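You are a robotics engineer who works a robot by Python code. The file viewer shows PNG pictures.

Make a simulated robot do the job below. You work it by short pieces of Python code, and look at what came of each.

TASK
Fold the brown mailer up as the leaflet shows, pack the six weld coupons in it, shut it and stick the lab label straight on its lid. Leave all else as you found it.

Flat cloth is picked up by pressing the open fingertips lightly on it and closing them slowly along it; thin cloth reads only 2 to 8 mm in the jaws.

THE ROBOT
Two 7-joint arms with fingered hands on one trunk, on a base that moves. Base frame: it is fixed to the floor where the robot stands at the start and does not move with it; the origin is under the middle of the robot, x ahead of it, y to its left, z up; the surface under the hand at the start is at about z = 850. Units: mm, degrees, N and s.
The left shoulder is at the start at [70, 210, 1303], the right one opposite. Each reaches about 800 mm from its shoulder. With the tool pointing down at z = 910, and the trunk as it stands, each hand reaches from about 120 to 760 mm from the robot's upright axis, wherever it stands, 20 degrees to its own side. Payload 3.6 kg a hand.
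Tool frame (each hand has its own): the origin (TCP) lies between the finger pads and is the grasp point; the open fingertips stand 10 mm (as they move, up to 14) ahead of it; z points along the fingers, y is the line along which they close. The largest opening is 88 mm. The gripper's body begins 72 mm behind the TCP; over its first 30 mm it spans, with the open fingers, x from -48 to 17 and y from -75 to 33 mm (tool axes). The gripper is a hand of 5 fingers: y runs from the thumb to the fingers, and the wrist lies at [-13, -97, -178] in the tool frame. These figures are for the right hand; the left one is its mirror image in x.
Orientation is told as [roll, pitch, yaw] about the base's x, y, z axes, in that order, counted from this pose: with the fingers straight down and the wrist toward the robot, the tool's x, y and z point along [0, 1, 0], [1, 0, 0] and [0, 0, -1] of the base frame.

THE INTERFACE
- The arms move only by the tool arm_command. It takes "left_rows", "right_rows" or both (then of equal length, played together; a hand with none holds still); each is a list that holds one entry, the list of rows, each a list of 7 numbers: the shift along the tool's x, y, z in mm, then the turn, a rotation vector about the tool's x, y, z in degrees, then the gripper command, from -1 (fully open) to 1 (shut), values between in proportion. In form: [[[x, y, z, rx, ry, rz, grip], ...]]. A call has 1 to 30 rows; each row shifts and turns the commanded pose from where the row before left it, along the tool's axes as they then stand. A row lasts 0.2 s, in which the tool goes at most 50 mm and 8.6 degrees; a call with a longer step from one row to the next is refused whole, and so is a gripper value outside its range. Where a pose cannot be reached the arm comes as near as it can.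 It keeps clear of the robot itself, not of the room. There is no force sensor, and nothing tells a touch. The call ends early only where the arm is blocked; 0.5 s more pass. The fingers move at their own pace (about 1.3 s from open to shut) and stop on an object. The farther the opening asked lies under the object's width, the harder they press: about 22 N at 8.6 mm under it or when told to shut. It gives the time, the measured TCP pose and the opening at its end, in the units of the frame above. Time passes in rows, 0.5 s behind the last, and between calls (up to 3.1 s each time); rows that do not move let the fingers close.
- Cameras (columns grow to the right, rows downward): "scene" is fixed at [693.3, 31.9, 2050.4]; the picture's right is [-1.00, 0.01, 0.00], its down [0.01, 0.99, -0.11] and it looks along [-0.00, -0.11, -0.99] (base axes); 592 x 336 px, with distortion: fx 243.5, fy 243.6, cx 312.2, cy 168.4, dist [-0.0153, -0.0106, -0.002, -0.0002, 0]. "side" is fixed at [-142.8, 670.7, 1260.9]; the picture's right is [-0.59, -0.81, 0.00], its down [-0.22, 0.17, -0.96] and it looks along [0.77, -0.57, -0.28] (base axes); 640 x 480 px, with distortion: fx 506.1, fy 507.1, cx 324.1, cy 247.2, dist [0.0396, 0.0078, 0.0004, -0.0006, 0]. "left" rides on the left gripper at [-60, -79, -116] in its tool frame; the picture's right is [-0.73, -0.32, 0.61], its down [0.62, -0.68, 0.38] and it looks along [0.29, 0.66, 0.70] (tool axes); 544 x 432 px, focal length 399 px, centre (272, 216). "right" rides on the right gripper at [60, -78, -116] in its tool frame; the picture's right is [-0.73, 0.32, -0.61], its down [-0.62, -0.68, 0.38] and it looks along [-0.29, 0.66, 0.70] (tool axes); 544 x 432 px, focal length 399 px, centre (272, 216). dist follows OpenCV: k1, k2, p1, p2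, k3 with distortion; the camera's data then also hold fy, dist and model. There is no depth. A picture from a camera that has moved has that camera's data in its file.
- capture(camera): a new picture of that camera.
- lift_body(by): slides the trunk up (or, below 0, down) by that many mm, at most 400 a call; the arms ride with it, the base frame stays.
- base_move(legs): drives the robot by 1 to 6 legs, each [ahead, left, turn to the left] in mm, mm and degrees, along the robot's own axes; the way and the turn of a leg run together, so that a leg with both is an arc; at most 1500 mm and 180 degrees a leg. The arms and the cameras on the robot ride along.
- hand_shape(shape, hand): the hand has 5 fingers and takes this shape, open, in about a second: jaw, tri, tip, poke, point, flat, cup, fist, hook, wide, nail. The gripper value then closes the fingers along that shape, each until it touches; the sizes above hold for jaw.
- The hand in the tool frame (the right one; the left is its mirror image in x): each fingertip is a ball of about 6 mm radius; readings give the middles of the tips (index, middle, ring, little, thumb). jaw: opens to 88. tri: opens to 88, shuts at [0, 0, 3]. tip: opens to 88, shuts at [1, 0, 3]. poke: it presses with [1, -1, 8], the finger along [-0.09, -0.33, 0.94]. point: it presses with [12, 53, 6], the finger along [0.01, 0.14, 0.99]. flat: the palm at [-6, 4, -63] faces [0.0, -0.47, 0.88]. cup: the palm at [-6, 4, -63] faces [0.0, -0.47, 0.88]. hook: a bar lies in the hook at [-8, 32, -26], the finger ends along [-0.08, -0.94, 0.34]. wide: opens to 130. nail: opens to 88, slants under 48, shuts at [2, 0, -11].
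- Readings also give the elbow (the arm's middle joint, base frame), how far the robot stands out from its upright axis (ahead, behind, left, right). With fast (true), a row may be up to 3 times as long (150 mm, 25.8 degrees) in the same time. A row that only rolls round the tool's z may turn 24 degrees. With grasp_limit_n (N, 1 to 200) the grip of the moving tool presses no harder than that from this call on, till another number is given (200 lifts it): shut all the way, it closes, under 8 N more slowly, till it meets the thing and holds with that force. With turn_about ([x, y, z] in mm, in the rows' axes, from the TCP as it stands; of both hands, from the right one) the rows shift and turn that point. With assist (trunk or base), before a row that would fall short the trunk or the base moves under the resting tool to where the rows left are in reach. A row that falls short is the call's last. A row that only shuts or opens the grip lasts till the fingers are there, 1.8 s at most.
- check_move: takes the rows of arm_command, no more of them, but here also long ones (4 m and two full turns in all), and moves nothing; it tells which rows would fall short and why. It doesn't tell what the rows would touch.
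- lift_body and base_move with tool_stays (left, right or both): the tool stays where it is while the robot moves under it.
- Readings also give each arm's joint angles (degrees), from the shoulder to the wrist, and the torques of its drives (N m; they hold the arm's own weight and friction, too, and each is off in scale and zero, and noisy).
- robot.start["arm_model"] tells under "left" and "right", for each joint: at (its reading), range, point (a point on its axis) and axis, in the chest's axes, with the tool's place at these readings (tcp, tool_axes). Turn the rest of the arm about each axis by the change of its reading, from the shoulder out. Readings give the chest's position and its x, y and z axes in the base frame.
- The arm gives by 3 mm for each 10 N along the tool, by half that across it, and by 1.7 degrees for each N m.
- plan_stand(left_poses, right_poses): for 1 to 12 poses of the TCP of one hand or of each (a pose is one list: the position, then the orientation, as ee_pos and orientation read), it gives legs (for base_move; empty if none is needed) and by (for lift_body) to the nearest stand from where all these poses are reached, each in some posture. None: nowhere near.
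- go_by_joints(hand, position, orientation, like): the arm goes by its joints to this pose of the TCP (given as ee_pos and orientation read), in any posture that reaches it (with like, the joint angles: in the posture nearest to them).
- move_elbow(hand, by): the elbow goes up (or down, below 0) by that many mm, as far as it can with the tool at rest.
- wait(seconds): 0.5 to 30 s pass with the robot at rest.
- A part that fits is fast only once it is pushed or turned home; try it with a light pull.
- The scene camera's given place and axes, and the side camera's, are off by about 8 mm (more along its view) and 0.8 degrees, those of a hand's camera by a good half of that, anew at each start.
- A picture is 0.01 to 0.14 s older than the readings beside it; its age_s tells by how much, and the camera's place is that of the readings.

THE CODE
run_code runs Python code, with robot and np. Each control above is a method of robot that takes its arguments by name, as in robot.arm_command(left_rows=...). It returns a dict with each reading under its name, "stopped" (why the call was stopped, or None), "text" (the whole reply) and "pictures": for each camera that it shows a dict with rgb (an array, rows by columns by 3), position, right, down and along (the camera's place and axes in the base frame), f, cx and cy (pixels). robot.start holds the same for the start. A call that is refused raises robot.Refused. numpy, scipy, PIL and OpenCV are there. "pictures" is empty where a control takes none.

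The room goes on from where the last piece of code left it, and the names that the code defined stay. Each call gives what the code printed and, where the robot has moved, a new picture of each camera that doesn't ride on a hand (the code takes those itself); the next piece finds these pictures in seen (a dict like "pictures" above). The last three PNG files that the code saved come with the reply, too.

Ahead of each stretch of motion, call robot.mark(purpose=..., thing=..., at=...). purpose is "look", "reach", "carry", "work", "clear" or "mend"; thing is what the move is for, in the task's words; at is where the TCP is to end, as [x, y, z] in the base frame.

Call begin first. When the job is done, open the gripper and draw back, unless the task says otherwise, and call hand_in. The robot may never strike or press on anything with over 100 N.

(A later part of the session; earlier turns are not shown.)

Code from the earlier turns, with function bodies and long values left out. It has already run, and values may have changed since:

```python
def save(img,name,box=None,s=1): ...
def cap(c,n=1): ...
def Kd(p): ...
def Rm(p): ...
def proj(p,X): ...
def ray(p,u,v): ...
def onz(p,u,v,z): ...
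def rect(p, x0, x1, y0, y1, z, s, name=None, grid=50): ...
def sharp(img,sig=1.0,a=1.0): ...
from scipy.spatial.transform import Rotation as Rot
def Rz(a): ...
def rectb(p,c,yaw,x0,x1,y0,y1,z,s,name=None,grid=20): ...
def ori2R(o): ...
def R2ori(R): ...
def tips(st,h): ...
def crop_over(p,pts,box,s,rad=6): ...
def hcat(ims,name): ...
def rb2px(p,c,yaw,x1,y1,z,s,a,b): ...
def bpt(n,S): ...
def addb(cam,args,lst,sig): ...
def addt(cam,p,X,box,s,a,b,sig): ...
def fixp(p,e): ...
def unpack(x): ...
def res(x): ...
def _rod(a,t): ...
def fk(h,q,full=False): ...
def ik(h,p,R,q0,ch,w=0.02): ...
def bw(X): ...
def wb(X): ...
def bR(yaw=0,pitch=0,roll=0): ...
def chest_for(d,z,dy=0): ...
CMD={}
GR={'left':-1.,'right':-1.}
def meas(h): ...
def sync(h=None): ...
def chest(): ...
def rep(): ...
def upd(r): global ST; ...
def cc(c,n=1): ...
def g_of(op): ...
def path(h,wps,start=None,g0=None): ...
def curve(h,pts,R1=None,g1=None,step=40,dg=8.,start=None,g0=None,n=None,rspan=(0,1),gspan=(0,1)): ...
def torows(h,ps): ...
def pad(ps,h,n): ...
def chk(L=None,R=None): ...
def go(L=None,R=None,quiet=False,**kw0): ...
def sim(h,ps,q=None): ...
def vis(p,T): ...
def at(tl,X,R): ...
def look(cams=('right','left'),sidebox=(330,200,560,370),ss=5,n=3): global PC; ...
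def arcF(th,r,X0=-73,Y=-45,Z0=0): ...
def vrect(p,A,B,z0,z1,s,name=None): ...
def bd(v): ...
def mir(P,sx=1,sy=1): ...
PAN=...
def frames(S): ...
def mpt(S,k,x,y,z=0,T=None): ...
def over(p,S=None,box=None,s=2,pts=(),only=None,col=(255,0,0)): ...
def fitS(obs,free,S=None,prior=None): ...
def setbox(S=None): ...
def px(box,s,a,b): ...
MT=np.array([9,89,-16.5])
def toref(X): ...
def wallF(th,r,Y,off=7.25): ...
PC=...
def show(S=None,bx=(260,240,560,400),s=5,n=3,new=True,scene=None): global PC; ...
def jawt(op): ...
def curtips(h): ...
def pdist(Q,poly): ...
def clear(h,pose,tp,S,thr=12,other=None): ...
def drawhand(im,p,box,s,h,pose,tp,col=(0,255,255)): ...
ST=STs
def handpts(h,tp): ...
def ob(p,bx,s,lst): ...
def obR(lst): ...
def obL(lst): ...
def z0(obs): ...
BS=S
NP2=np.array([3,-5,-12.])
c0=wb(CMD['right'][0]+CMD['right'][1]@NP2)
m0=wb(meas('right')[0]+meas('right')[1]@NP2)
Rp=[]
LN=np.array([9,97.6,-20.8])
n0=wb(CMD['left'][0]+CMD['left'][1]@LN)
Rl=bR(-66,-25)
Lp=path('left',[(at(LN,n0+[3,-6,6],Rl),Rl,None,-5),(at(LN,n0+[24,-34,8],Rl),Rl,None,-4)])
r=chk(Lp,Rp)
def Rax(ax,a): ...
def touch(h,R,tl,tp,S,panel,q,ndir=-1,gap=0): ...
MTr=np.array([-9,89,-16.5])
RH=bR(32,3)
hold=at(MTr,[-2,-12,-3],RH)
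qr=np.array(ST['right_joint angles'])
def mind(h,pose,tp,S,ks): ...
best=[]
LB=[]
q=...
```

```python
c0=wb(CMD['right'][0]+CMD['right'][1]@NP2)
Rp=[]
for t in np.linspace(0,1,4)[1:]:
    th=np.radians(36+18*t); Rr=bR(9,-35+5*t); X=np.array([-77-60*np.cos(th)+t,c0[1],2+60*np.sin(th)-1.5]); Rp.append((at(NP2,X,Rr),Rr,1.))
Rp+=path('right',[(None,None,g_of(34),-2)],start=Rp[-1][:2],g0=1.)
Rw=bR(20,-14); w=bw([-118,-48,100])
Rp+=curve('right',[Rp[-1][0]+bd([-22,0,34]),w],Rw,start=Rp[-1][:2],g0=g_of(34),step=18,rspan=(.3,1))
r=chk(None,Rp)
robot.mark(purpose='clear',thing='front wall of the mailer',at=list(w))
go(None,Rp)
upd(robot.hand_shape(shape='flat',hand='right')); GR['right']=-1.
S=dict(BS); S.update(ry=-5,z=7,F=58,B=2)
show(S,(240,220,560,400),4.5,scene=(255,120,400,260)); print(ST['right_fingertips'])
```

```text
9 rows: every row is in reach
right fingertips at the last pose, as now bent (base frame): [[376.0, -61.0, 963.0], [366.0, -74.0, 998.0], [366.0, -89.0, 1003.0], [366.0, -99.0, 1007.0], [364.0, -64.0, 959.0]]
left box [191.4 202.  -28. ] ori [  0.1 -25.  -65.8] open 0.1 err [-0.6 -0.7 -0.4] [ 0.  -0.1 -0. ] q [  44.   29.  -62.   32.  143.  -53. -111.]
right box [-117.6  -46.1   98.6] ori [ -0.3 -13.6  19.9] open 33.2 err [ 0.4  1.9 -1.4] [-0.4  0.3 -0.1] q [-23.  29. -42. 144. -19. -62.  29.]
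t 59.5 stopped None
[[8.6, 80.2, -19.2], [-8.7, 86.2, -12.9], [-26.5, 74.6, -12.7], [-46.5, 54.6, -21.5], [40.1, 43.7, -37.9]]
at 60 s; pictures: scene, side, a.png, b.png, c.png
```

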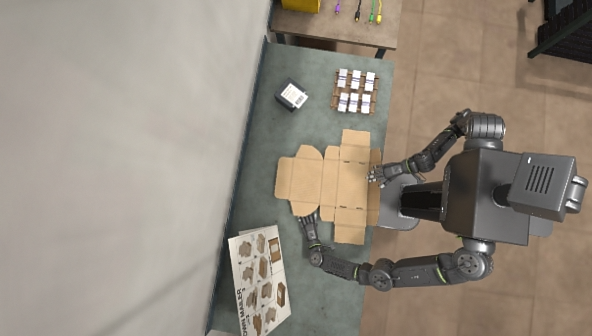

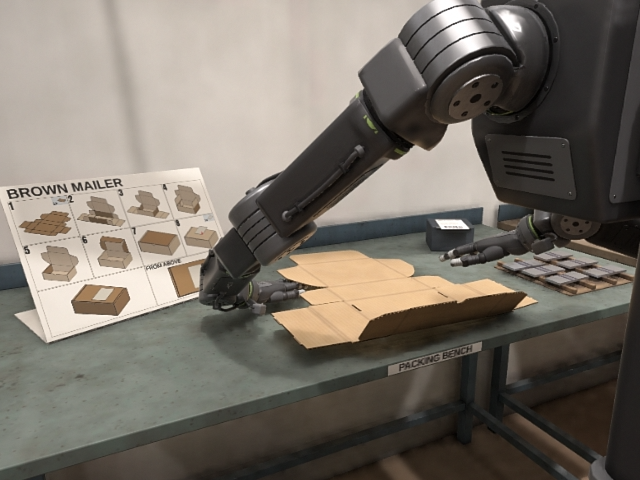

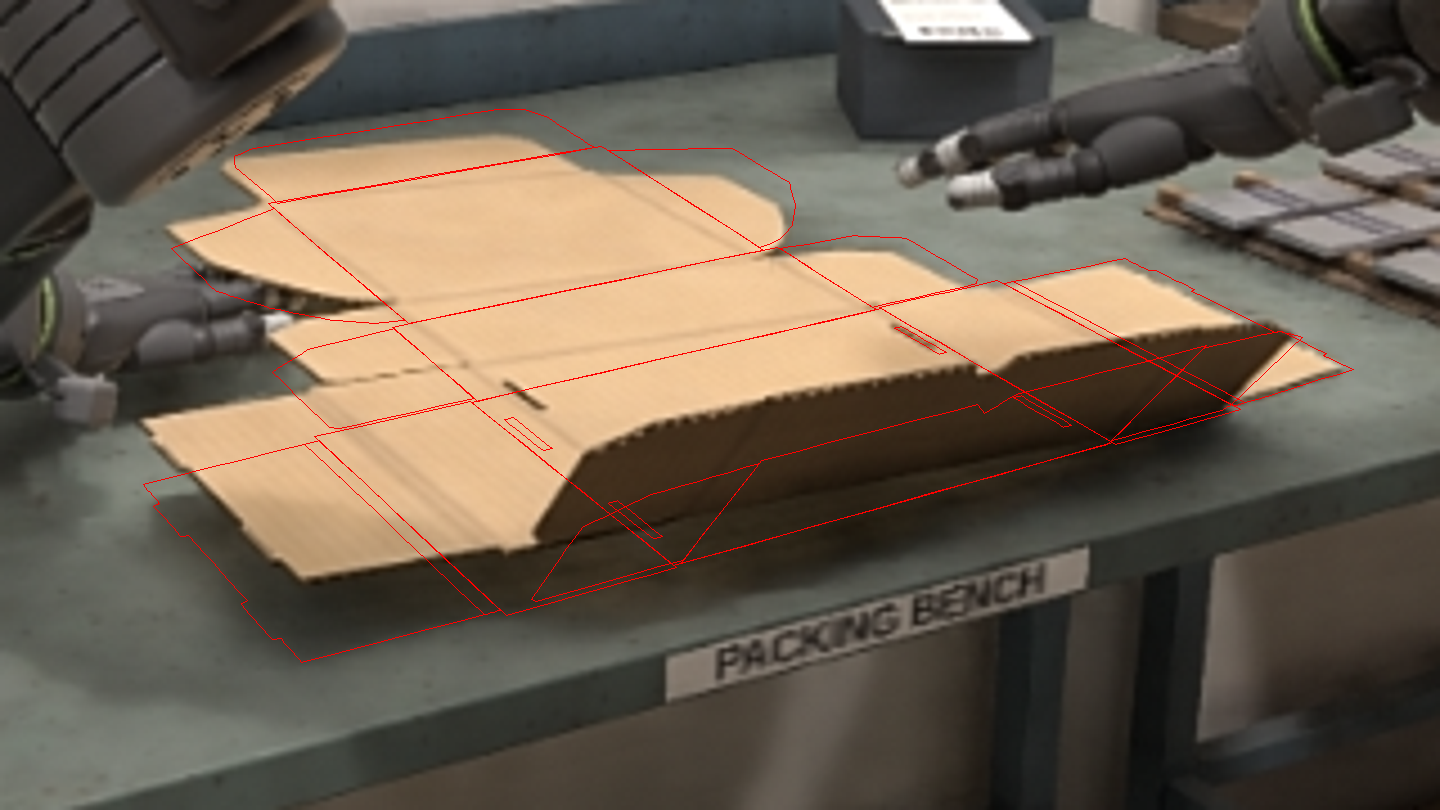

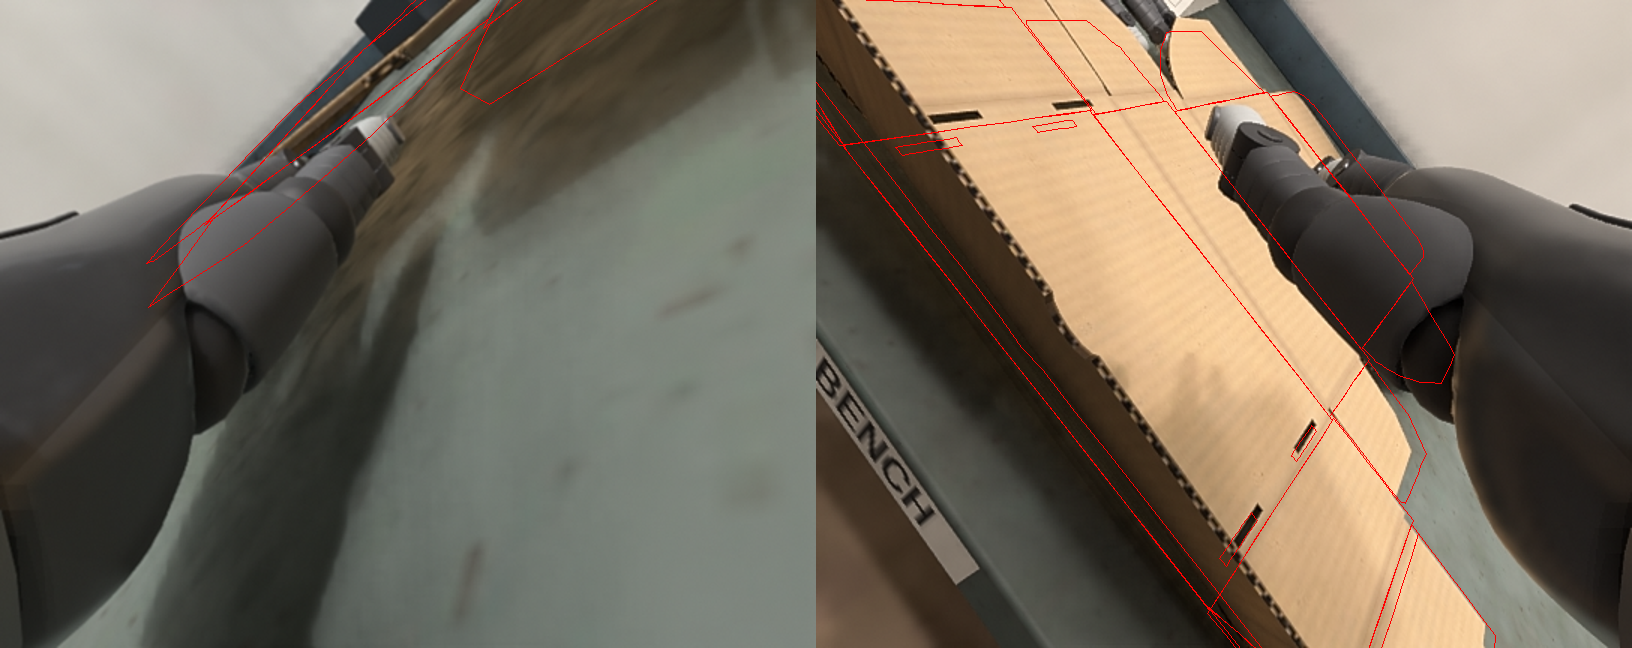

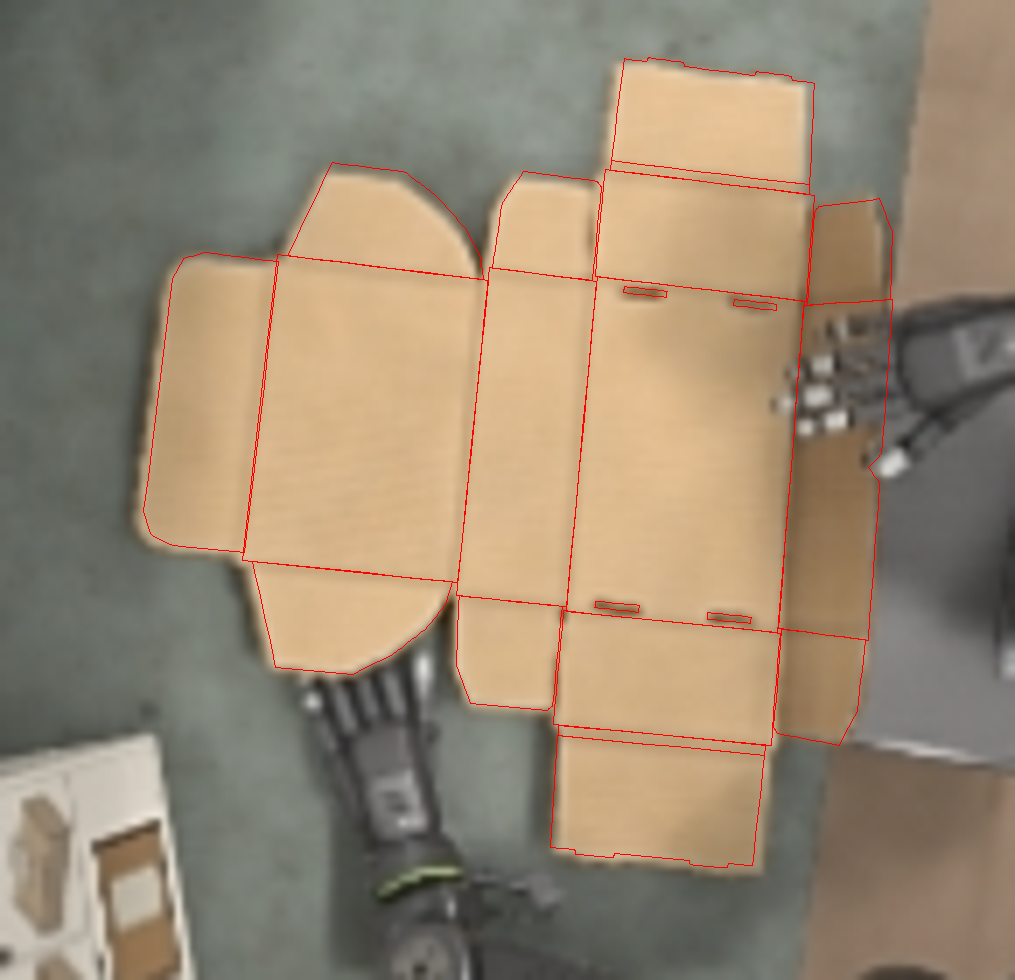

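```python
sync('right')
RH=bR(35,1); hold=at(MTr,[14,-28,-4],RH)
Rp=curve('right',[hold+[0,0,70],hold+[0,0,32]],RH,step=30)
Rp+=path('right',[(hold,None,None,6)],start=Rp[-1][:2])
r=chk(None,Rp)
robot.mark(purpose='reach',thing='base of the mailer, to hold it down',at=list(hold))
go(None,Rp); print(wb(tips(ST,'right')),ST['right_joint torques'])
S=dict(BS); S.update(F=58,B=14)
show(S,(240,220,560,400),4.5,scene=(255,120,400,260))
```

```text
10 rows: every row is in reach
right fingertips at the last pose, as now bent (base frame): [[493.0, -50.0, 851.0], [508.0, -63.0, 845.0], [506.0, -84.0, 845.0], [498.0, -111.0, 855.0], [447.0, -40.0, 871.0]]
left box [191.9 202.  -28.3] ori [  0.1 -24.9 -65.9] open 0.0 err [-0.1 -0.7 -0.7] [ 0.1 -0.  -0.1] q [  44.   29.  -62.   32.  143.  -53. -111.]
right box [-65.  -74.4 -15. ] ori [ 0.2 -0.3 35.1] open 0.1 err [-0.7 -2.6  3.9] [ 0.9 -0.9  0.1] q [ -4.  34. -42. 118.  14. -54.  14.]
t 63.1 stopped None
[[ -4.  -20.4   5.6]
 [ 15.5 -29.2   5.3]
 [ 18.8 -49.5   5.2]
 [ 14.7 -74.7  16.4]
 [-45.8 -19.6  24.8]] [1.18, 3.45, 0.87, 2.38, 0.2, -0.52, -0.04]
at 63 s; pictures: scene, side, a.png, b.png, c.png
```

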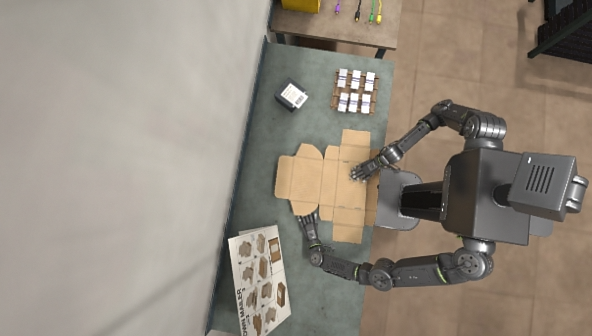

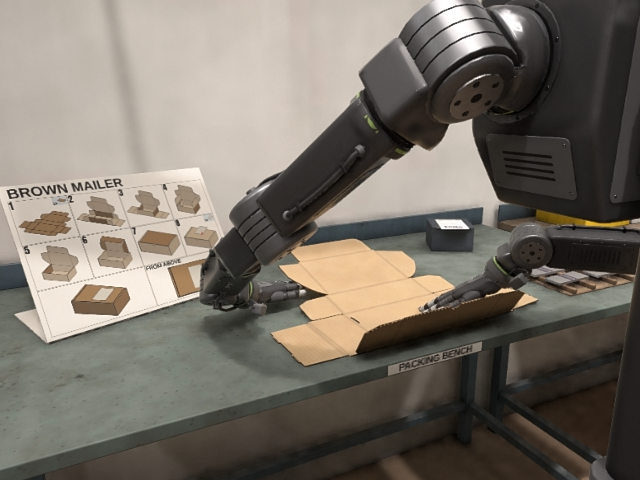

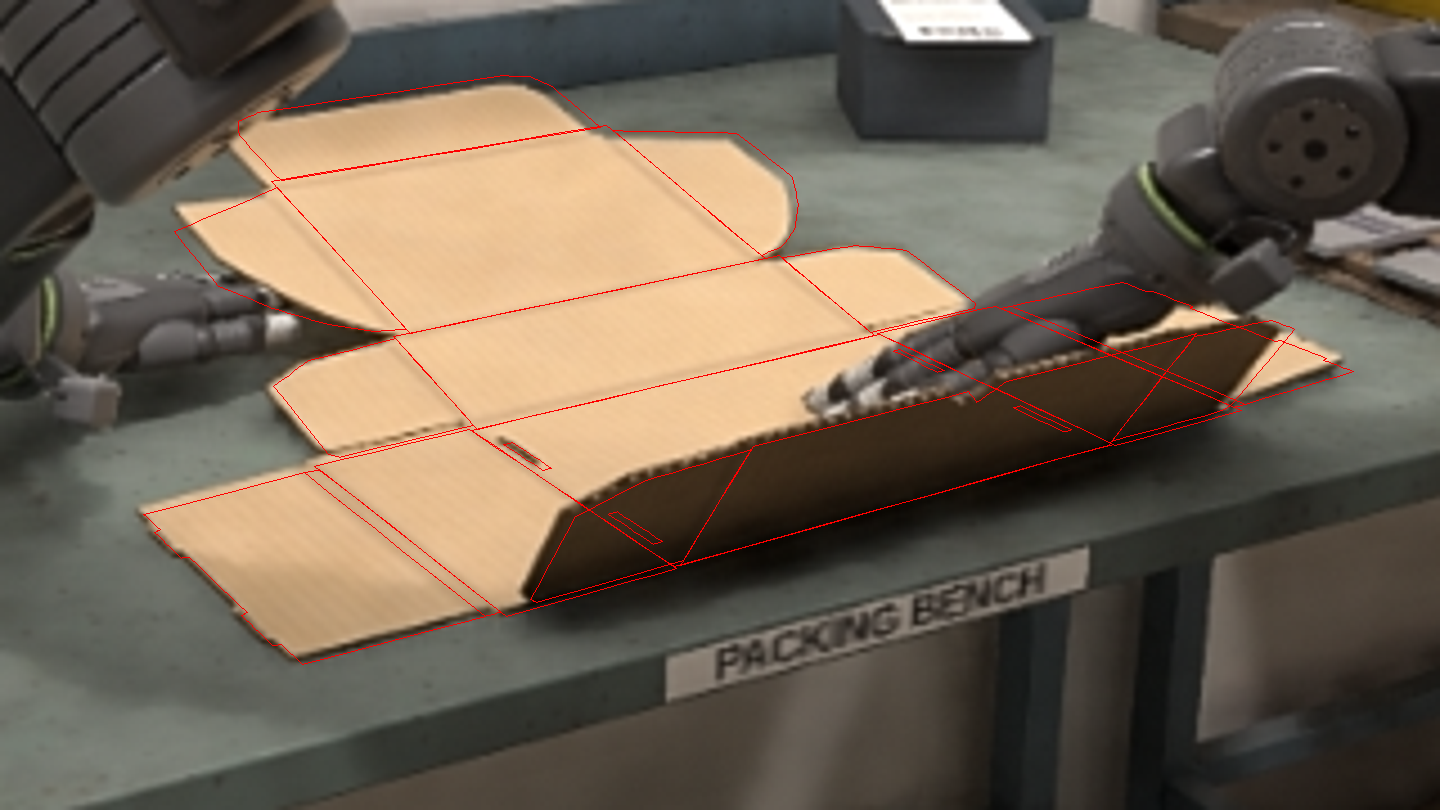

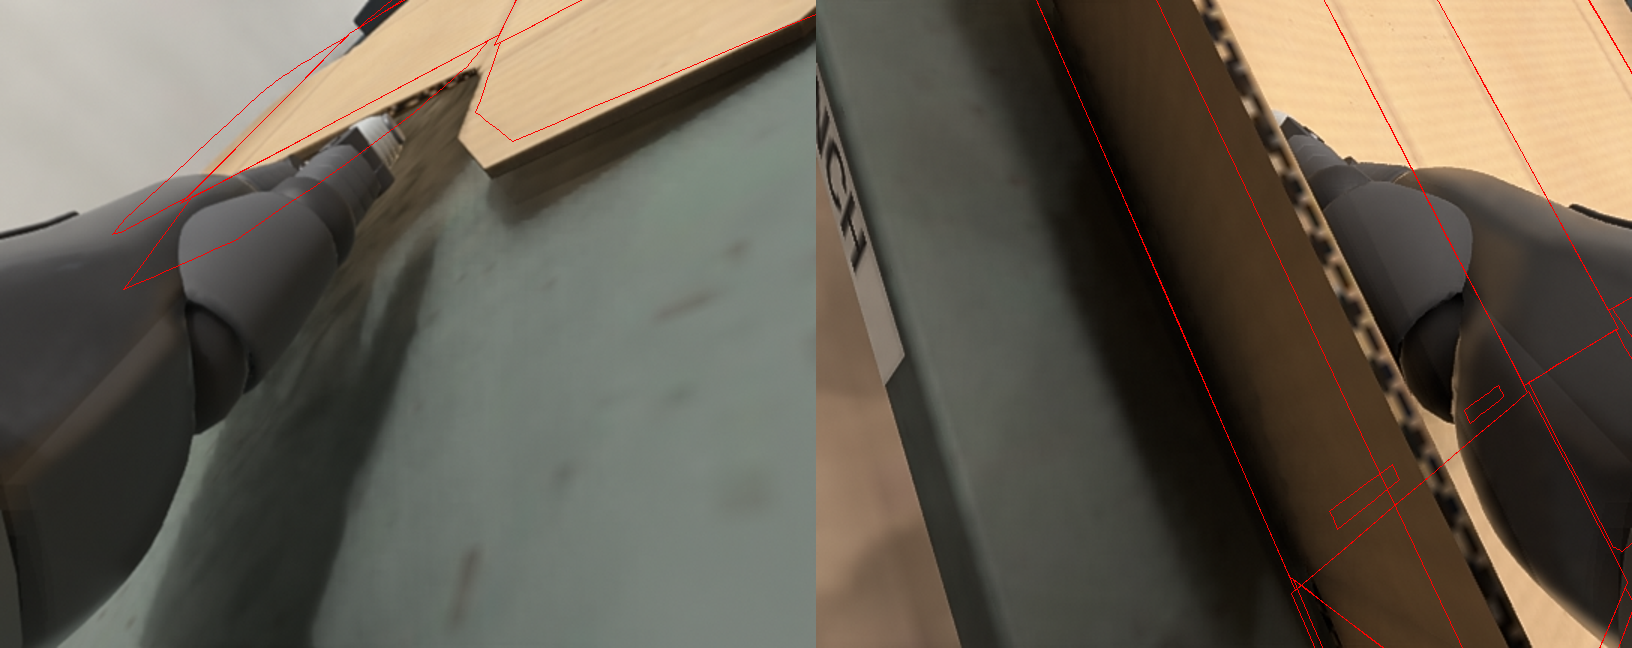

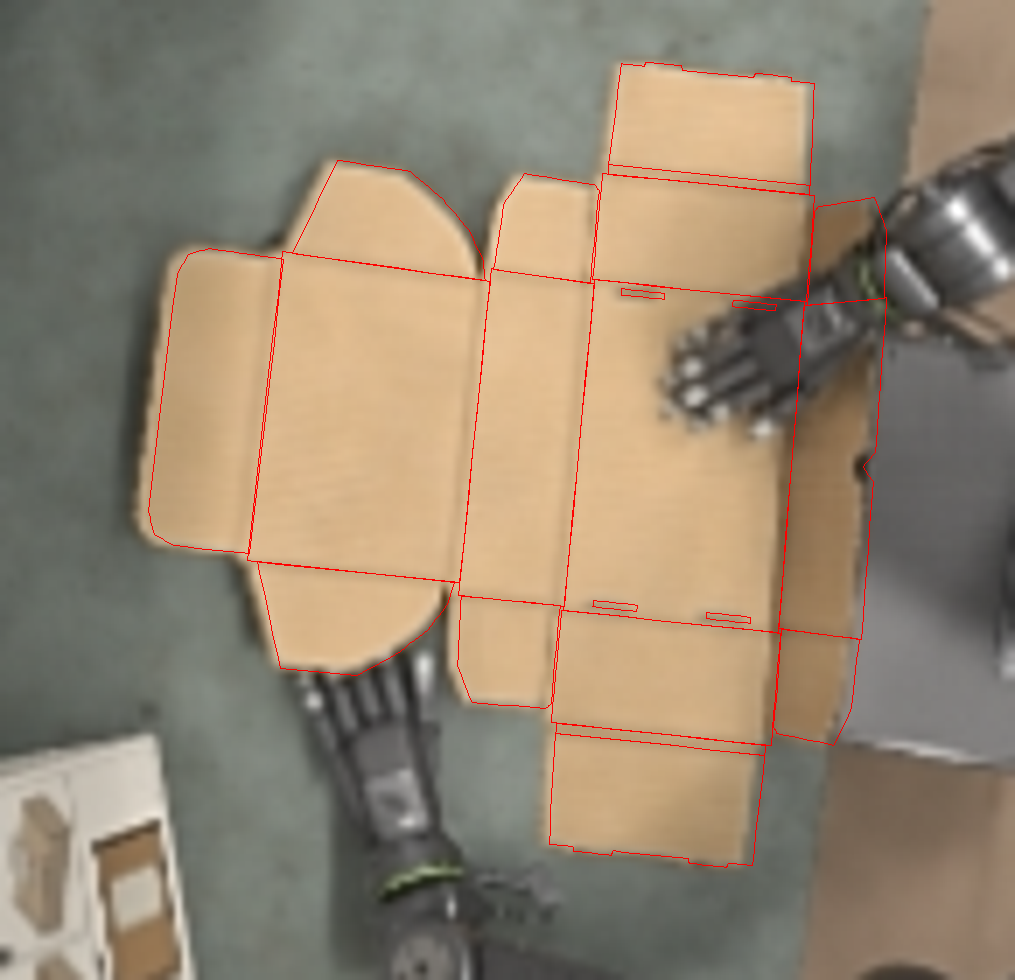

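```python
BS.update(x=BS['x']+5,y=BS['y']+1,F=61); setbox()
def Lback(th):
    yaw=np.interp(th,[12,30,70,135],[-66,-70,-90,-90]); pit=np.interp(th,[8,35,90,135],[-25,-30,-24,-18]); R=bR(yaw,pit)
    S=dict(BS,B=th,lid=2,wL=3); p,lb,d=touch('left',R,MT,'flat',S,'wL',(np.interp(th,[12,45],[224,230]),np.interp(th,[12,60],[135,138]))); return (p,R,-1.)
Lp=[Lback(t) for t in (18,23,29,36,44,52,61,70,79,88,97,105)]
r=chk(Lp)
if 'every row' in r['text']:
    robot.mark(purpose='work',thing='back wall of the mailer',at=list(Lp[-1][0]))
    go(Lp,None); print(wb(tips(ST,'right')))
    S=dict(BS); S.update(B=103,lid=2,wL=3)
    show(S,(240,130,560,400),4,scene=(255,120,400,260))
```

```text
12 rows: every row is in reach
left fingertips at the last pose, as now bent (base frame): [[559.0, 113.0, 1007.0], [576.0, 102.0, 1002.0], [595.0, 106.0, 1008.0], [616.0, 124.0, 1012.0], [539.0, 153.0, 1013.0]]
left box [ 45.4 214.8 108.6] ori [  0.1 -22.3 -90. ] open 0.0 err [ 0.1 -0.7  1. ] [-0.3 -0.1  0.1] q [ 38.  62. -60.  92. 131. -56. -90.]
right box [-67.4 -72.7 -13.3] ori [ 0.1 -0.9 35.2] open 80.4 err [ 2.  -0.1  5.6] [ 1.2 -1.5  0.2] q [ -4.  34. -42. 119.  13. -54.  14.]
t 66.2 stopped None
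[[ -7.2 -18.4   9.4]
 [ 11.5 -27.8   4.8]
 [ 14.1 -48.4   6.5]
 [ 12.1 -73.   18.8]
 [-48.6 -18.   26.9]]
at 66 s; pictures: scene, side, a.png, b.png, c.png
```

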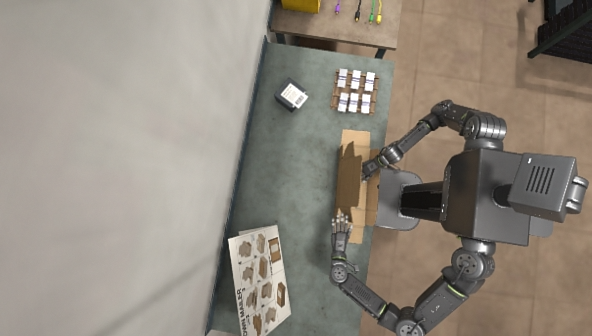

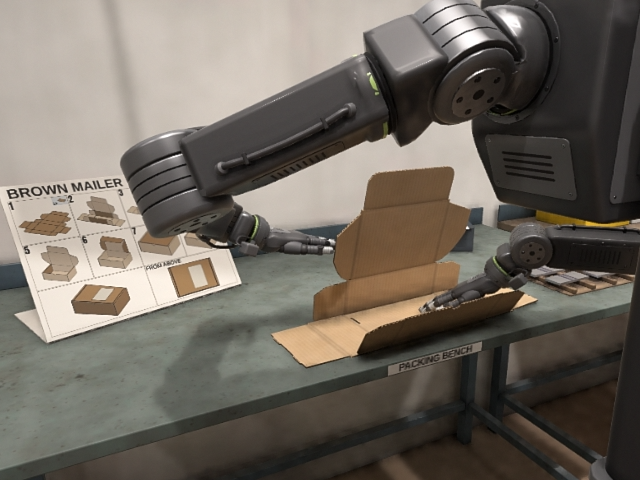

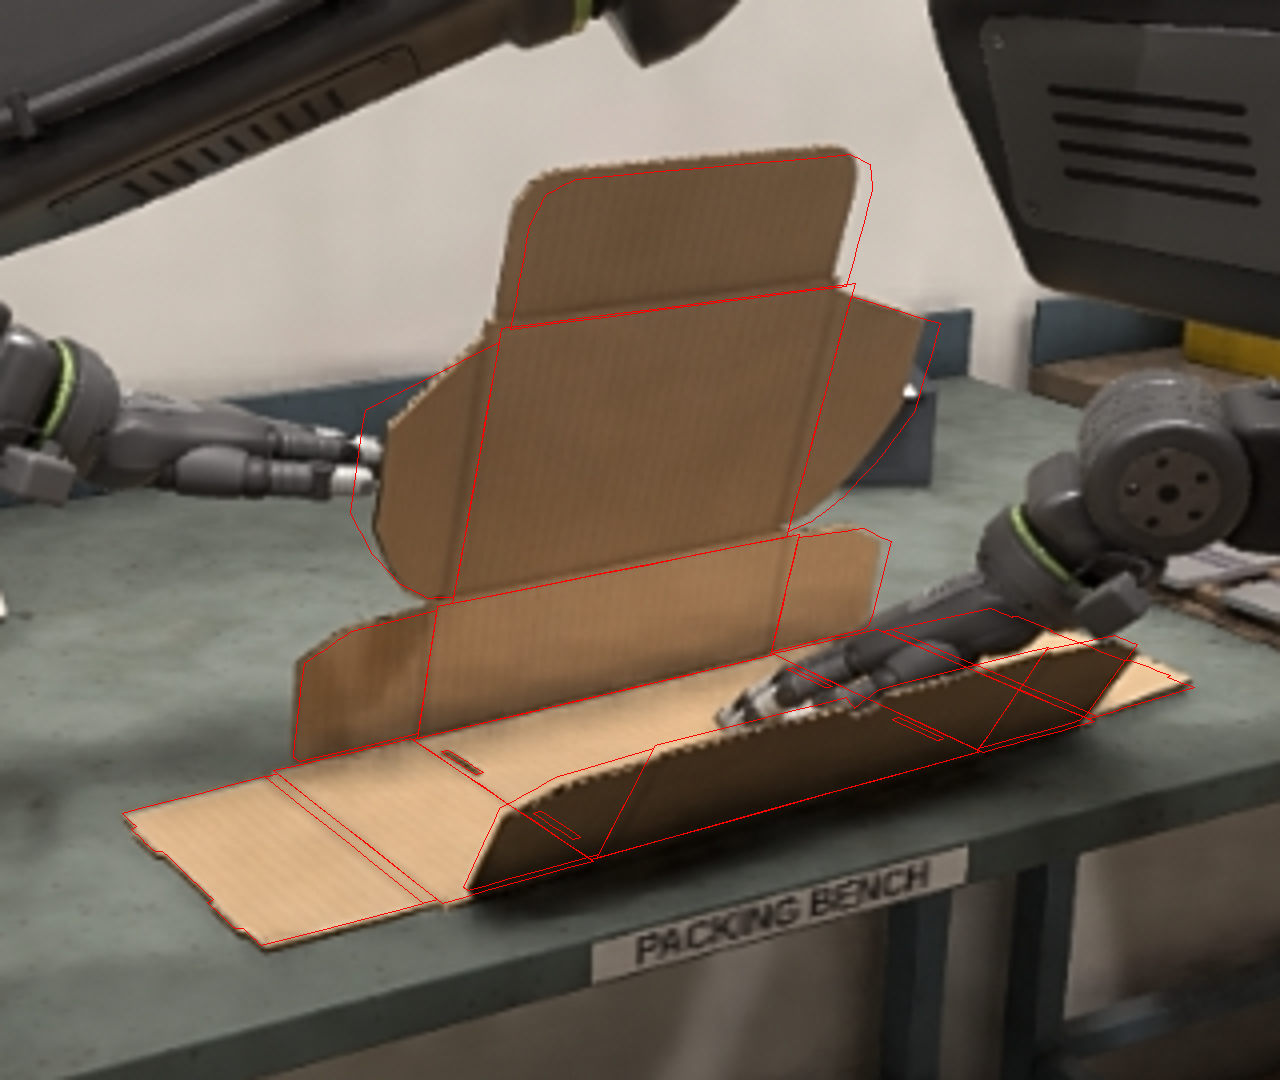

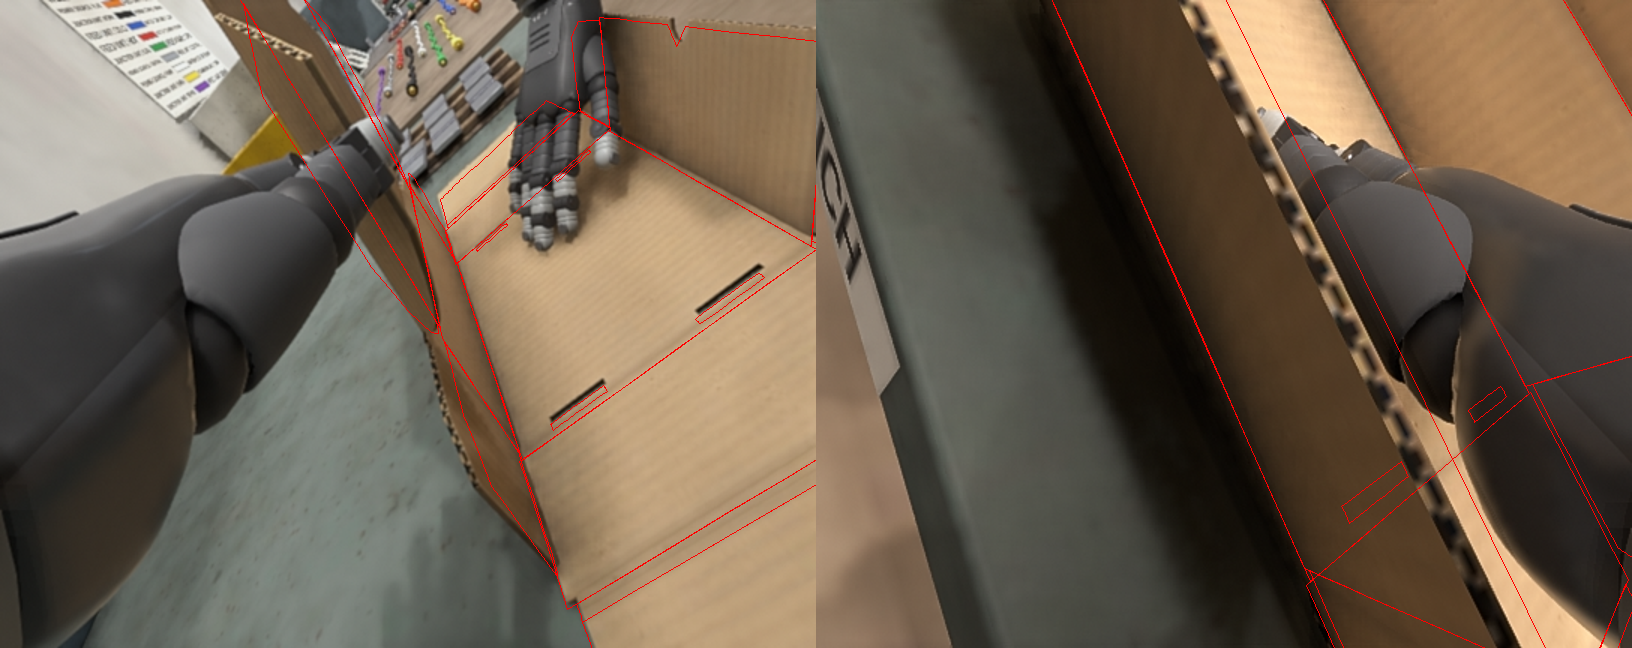

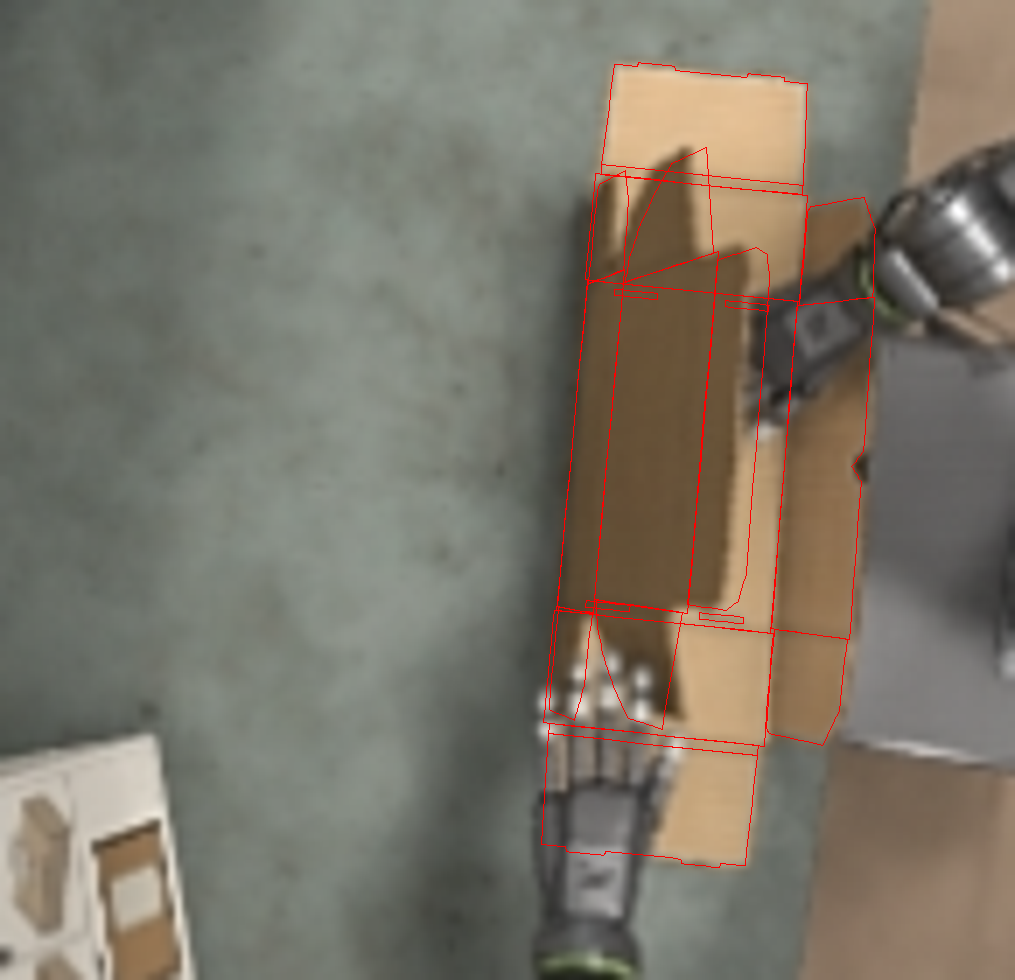

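```python
obs=z0(ob(PC['side'],(240,130),4,[('wL',(271.5,175.3),390,425),('wR',(271.5,-175.3),922,319),('lid',(302,106),487,322),('lid',(302,-106),838,280),('eBL',(135.7,186.7),297,660),('eBR',(135.7,-186.7),880,540),('iL',(70.6,278.5),124,815),('iL',(-70.6,278.5),266,948),('base',(40,111.3,1.2),463,763),('iR',(-70.6,-278.5),1193,684),('eFL',(-135.7,186.7),505,818),('eFR',(-135.7,-186.7),1133,648)])+obL([('base',(40,111.3,1.2),578,400),('base',(-40,111.3,1.2),729,289)]))
S=fitS(obs,['x','y','yaw','F','B','lid','wL'],S); BS.update(x=S['x'],y=S['y'],yaw=S['yaw'],F=S['F']); setbox()
FD=np.array([0,.88,.47])
def rollR(R,a): return Rot.from_rotvec(np.radians(a)*(R@FD)).as_matrix()@R
print(wb(tips(ST,'left')))
q=np.array(ST['left_joint angles']); Lp=[]
for th,ro,Y,wl,ya in [(99,10,139,25,-90),(99,20,139,25,-90),(100,30,138,25,-90),(101,40,134,24,-91),(103,48,126,22,-92),(107,52,117,18,-94),(113,54,110,14,-96),(120,52,108,14,-97),(126,50,108,14,-97),(131,47,108,14,-97)]:
    R=rollR(bR(ya,-22),-ro); S=dict(BS,B=th,lid=2,wL=wl)
    Rp_,t=frames(S)['lid']; o,lab=handpts('left','flat'); base=(o[:,:3]-MT)@R.T
    for d in np.arange(50,-10,-.5):
        X=Rp_@np.array([226,Y,-d])+t
        m=lab!='x' if ro>35 else np.array(['thumb' not in l for l in lab])
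        dd=np.minimum(*[pdist((base+X-frames(S)[k][1])@frames(S)[k][0],PAN[k][3])-o[:,3]-1.25 for k in('lid','wL')])
        if dd[m].min()<=0: break
    p=X-R@MT; q,e,mg=ik('left',p,R,q,chest(),.1); Lp.append((p,R,-1.))
    print(th,d,wb(X),'thumb',wb(p+R@[-34,48,-40]),q.round(),round(e,1),clear('left',(p,R),'flat',S,8),'|| R',clear('right',meas('right'),curtips('right'),S,15) if th>120 else '')
r=chk(Lp)
```

```text
{'x': np.float64(-31.8), 'y': np.float64(-23.1), 'yaw': np.float64(3.7), 'F': np.float64(59.0), 'B': np.float64(94.7), 'lid': np.float64(10.2), 'wL': np.float64(22.4)} res [ 0.1 -0.3  0.4 -0.7  0.8 -0.4  0.3 -1.   0.2 -0.8 -0.2 -1.3  0.2  0.1  0.4  0.   0.3 -0.5 -0.1  0.4  0.9 -1.1  1.8 -0.4  0.7  2.9  0.3  3.2]
[[ 36.3 147.3 161.6]
 [ 56.3 140.4 153.6]
 [ 74.2 145.9 158.9]
 [ 93.  166.4 162.6]
 [ 13.6 185.8 164.1]]
99 5.5 [ 54.8 139.  150.5] thumb [ 12.7 185.  164.3] [ 40.  61. -62.  89. 131. -60. -82.] 0.1 wL:index2 -0 || R 
99 4.0 [ 53.4 139.  150.2] thumb [ 13.4 184.3 171.2] [ 42.  60. -64.  86. 133. -65. -74.] 0.1 wL:index2 -0,thumb2 8 || R 
100 2.5 [ 49.3 138.  149.5] thumb [ 12.7 182.6 177.1] [ 43.  59. -66.  84. 135. -69. -67.] 0.1 wL:index2 -0,thumb2 6 || R 
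101 2.0 [ 46.2 134.  148.9] thumb [ 14.9 178.5 182.4] [ 45.  57. -69.  81. 138. -73. -60.] 0.1 wL:index2 -0,thumb2 4,middle2 6 || R 
103 3.5 [ 42.6 126.  148.2] thumb [ 16.3 170.4 185.9] [ 47.  55. -72.  80. 141. -76. -55.] 0.1 wL:index2 -0,middle2 4,thumb2 6 || R 
107 6.0 [ 34.7 117.  146.3] thumb [ 12.4 161.9 185.9] [ 49.  54. -75.  79. 142. -78. -53.] 0.2 lid:middle2 6 | wL:index2 -0,middle2 2 || R 
113 6.0 [ 19.8 110.  141.3] thumb [  0.2 155.5 181.7] [ 50.  54. -78.  80. 143. -78. -52.] 0.1 lid:middle2 1,index2 6 | wL:index2 -0,middle2 0,ring2 6 || R 
120 6.0 [  3.2 108.  133.5] thumb [-16.8 154.1 173. ] [ 49.  55. -79.  83. 142. -75. -55.] 0.1 lid:middle2 -0,index2 5,ring2 6 | wL:middle2 -0,index2 1,ring2 4 || R 
126 5.5 [-10.7 108.  124.9] thumb [-31.8 154.3 163.5] [ 48.  56. -80.  86. 142. -73. -58.] 0.1 lid:middle2 -0,ring2 5,index2 6 | wL:middle2 -0,index2 2,ring2 2 || R base:middle2 -4,ring2 -2,index2 1 | F:thumb0 3,wrist 4,palm 5 | eFR:wrist 5,palm 13 | table:middle2 -1,ring2 1,index2 3
131 5.5 [-21.1 108.  116.9] thumb [-43.9 154.7 154.1] [ 46.  57. -80.  88. 141. -70. -61.] 0.1 lid:middle2 -0,ring2 4,index2 6 | wL:middle2 -0,ring2 2,index2 3 || R base:middle2 -4,ring2 -2,index2 1 | F:thumb0 3,wrist 4,palm 5 | eFR:wrist 5,palm 13 | table:middle2 -1,ring2 1,index2 3
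10 rows: every row is in reach
left fingertips at the last pose, as now bent (base frame): [[486.0, 88.0, 985.0], [493.0, 81.0, 964.0], [510.0, 84.0, 955.0], [530.0, 103.0, 945.0], [479.0, 128.0, 1005.0]]
at 66 s; pictures: scene, side
```

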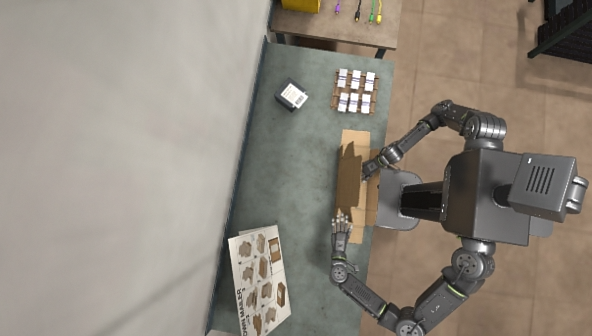

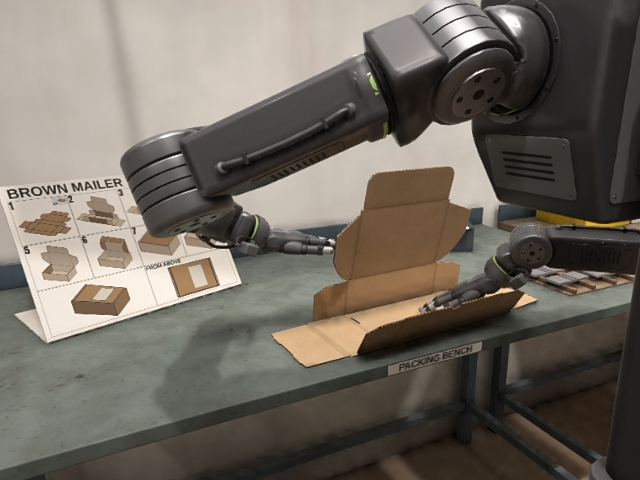

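```python
q=np.array(ST['left_joint angles']); Lp=[]
for th,ld,ro,Xb,Y,wl,ya in [(95,10,12,226,139,22,-90),(95,10,24,224,138,22,-90),(96,10,36,220,135,22,-91),(98,9,46,212,128,20,-92),(101,8,52,202,118,17,-94),(106,7,54,192,109,14,-96),(112,6,54,185,104,14,-97),(119,6,52,182,102,14,-97),(125,6,50,182,102,14,-97),(131,6,48,182,102,14,-97)]:
    R=rollR(bR(ya,-21),-ro); S=dict(BS,B=th,lid=ld,wL=wl); T=frames(S)
    Rp_,t=T['lid']; o,lab=handpts('left','flat'); base=(o[:,:3]-MT)@R.T
    for d in np.arange(50,-10,-.5):
        X=Rp_@np.array([Xb,Y,-d])+t
        dd=np.minimum(*[pdist((base+X-T[k][1])@T[k][0],PAN[k][3])-o[:,3]-1.25 for k in('lid','wL')])
        if dd.min()<=0: break
    p=X-R@MT; q,e,mg=ik('left',p,R,q,chest(),.1); Lp.append((p,R,-1.))
    print(th,d,wb(X),q.round(),round(e,1),clear('left',(p,R),'flat',S,8),'|| R',clear('right',meas('right'),curtips('right'),S,15) if th>120 else '')
r=chk(Lp)
if 'every row' in r['text']:
    robot.mark(purpose='work',thing='back wall of the mailer',at=list(Lp[-1][0]))
    go(Lp,None); print(wb(tips(ST,'right')))
    S=dict(BS); S.update(B=129,lid=6,wL=14)
    show(S,(240,130,560,400),4,scene=(255,120,400,260))
```

```text
95 7.0 [ 56.6 139.  150.8] [ 41.  61. -63.  88. 131. -61. -79.] 0.1 wL:index2 -0,thumb2 7 || R 
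95 5.5 [ 55.7 138.  148.5] [ 43.  59. -65.  85. 133. -67. -71.] 0.1 wL:index2 -0,thumb2 5 || R 
96 3.5 [ 52.3 135.  143.7] [ 46.  56. -69.  81. 136. -72. -63.] 0.1 wL:index2 -0,thumb2 4,middle2 7 || R 
98 4.0 [ 51.3 128.  135.6] [ 48.  53. -72.  76. 139. -77. -57.] 0.2 wL:index2 -0,middle2 4,thumb2 5 || R 
101 6.0 [ 50.4 118.  125.6] [ 50.  50. -77.  71. 142. -80. -55.] 0.2 lid:middle2 6 | wL:index2 -0,middle2 3,thumb2 7 || R 
106 7.0 [ 45.3 109.  114.4] [ 52.  47. -80.  68. 143. -81. -56.] 0.2 lid:middle2 1,index2 5 | wL:index2 -0,middle2 1,ring2 8 || R 
112 6.5 [ 37.2 104.  104.4] [ 52.  46. -83.  68. 144. -80. -58.] 0.2 lid:middle2 0,index2 2,ring2 5 | eBL:little2 8 | wL:index2 -0,middle2 0,ring2 4 || R 
119 6.0 [ 26.2 102.   96.2] [ 51.  47. -84.  70. 143. -77. -60.] 0.1 B:ring2 7 | lid:middle2 -0,index2 1,ring2 2 | eBL:little2 4 | wL:index2 1,middle2 1,ring2 2 || R 
125 6.0 [ 16.6 102.   90.6] [ 50.  49. -84.  73. 143. -75. -62.] 0.1 B:ring2 6 | lid:middle2 -0,ring2 1,index2 2 | eBL:little2 2 | wL:ring2 1,middle2 1,index2 2 || R base:middle2 -4,ring2 -2,index2 1 | F:thumb0 3,wrist 4,palm 5 | eFR:wrist 5,palm 13 | table:middle2 -1,ring2 1,index2 3
131 6.5 [  7.9 102.   84.3] [ 49.  50. -84.  75. 142. -73. -64.] 0.1 B:ring2 5 | lid:ring2 0,middle2 0,index2 4 | eBL:little2 -0,little1 6 | wL:ring2 -0,middle2 1,index2 4 || R base:middle2 -4,ring2 -2,index2 1 | F:thumb0 3,wrist 4,palm 5 | lid:wrist 14 | tuck:wrist 13 | eFR:wrist 5,palm 13 | wR:wrist 14 | table:middle2 -1,ring2 1,index2 3
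10 rows: every row is in reach
left fingertips at the last pose, as now bent (base frame): [[515.0, 78.0, 953.0], [521.0, 71.0, 932.0], [538.0, 75.0, 923.0], [558.0, 94.0, 913.0], [507.0, 118.0, 973.0]]
Traceback (most recent call last):
  File "code48", line 15, in <module>
    go(Lp,None); print(wb(tips(ST,'right')))
    ~~^^^^^^^^^
  File "code10", line 50, in go
    upd(robot.arm_command(**kw,**kw0))
        ~~~~~~~~~~~~~~~~~^^^^^^^^^^^^
Refused: row 1 steps farther than a row can; nothing moved
at 66 s; pictures: scene, side
```

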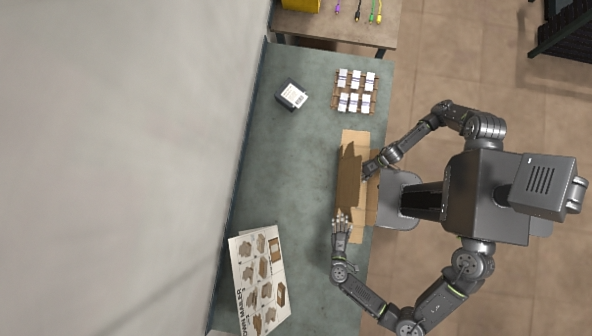

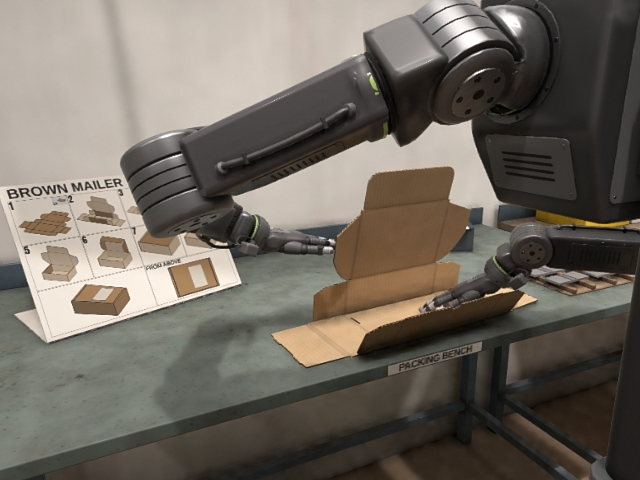

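```python
def dense(h,ps,mm=45,dg=8.2): return path(h,[(p,R,g,mm,dg) for p,R,g in ps])
Lp=dense('left',Lp)
robot.mark(purpose='work',thing='back wall of the mailer',at=list(Lp[-1][0]))
go(Lp,None); print(wb(tips(ST,'right')))
S=dict(BS); S.update(B=129,lid=6,wL=14)
show(S,(240,130,560,400),4,scene=(255,120,400,260))
```

```text
left box [-31.1 179.6  63.4] ori [-48.7 -12.  -75.8] open 80.5 err [-0.4 -1.8  1.3] [-0.2 -0.1  0.3] q [ 45.  50. -79.  76. 139. -74. -62.]
right box [-67.5 -71.7 -12.9] ori [ 0.2 -1.  34.6] open 80.4 err [ 2.  -0.5  6. ] [ 1.3 -1.5  0.1] q [ -4.  34. -42. 119.  13. -54.  14.]
t 69.6 stopped None
[[ -6.8 -18.1   9.9]
 [ 11.2 -28.3   4.6]
 [ 14.3 -47.8   5.8]
 [ 11.9 -72.9  19.3]
 [-48.2 -17.3  27.4]]
at 70 s; pictures: scene, side, a.png, b.png, c.png
```

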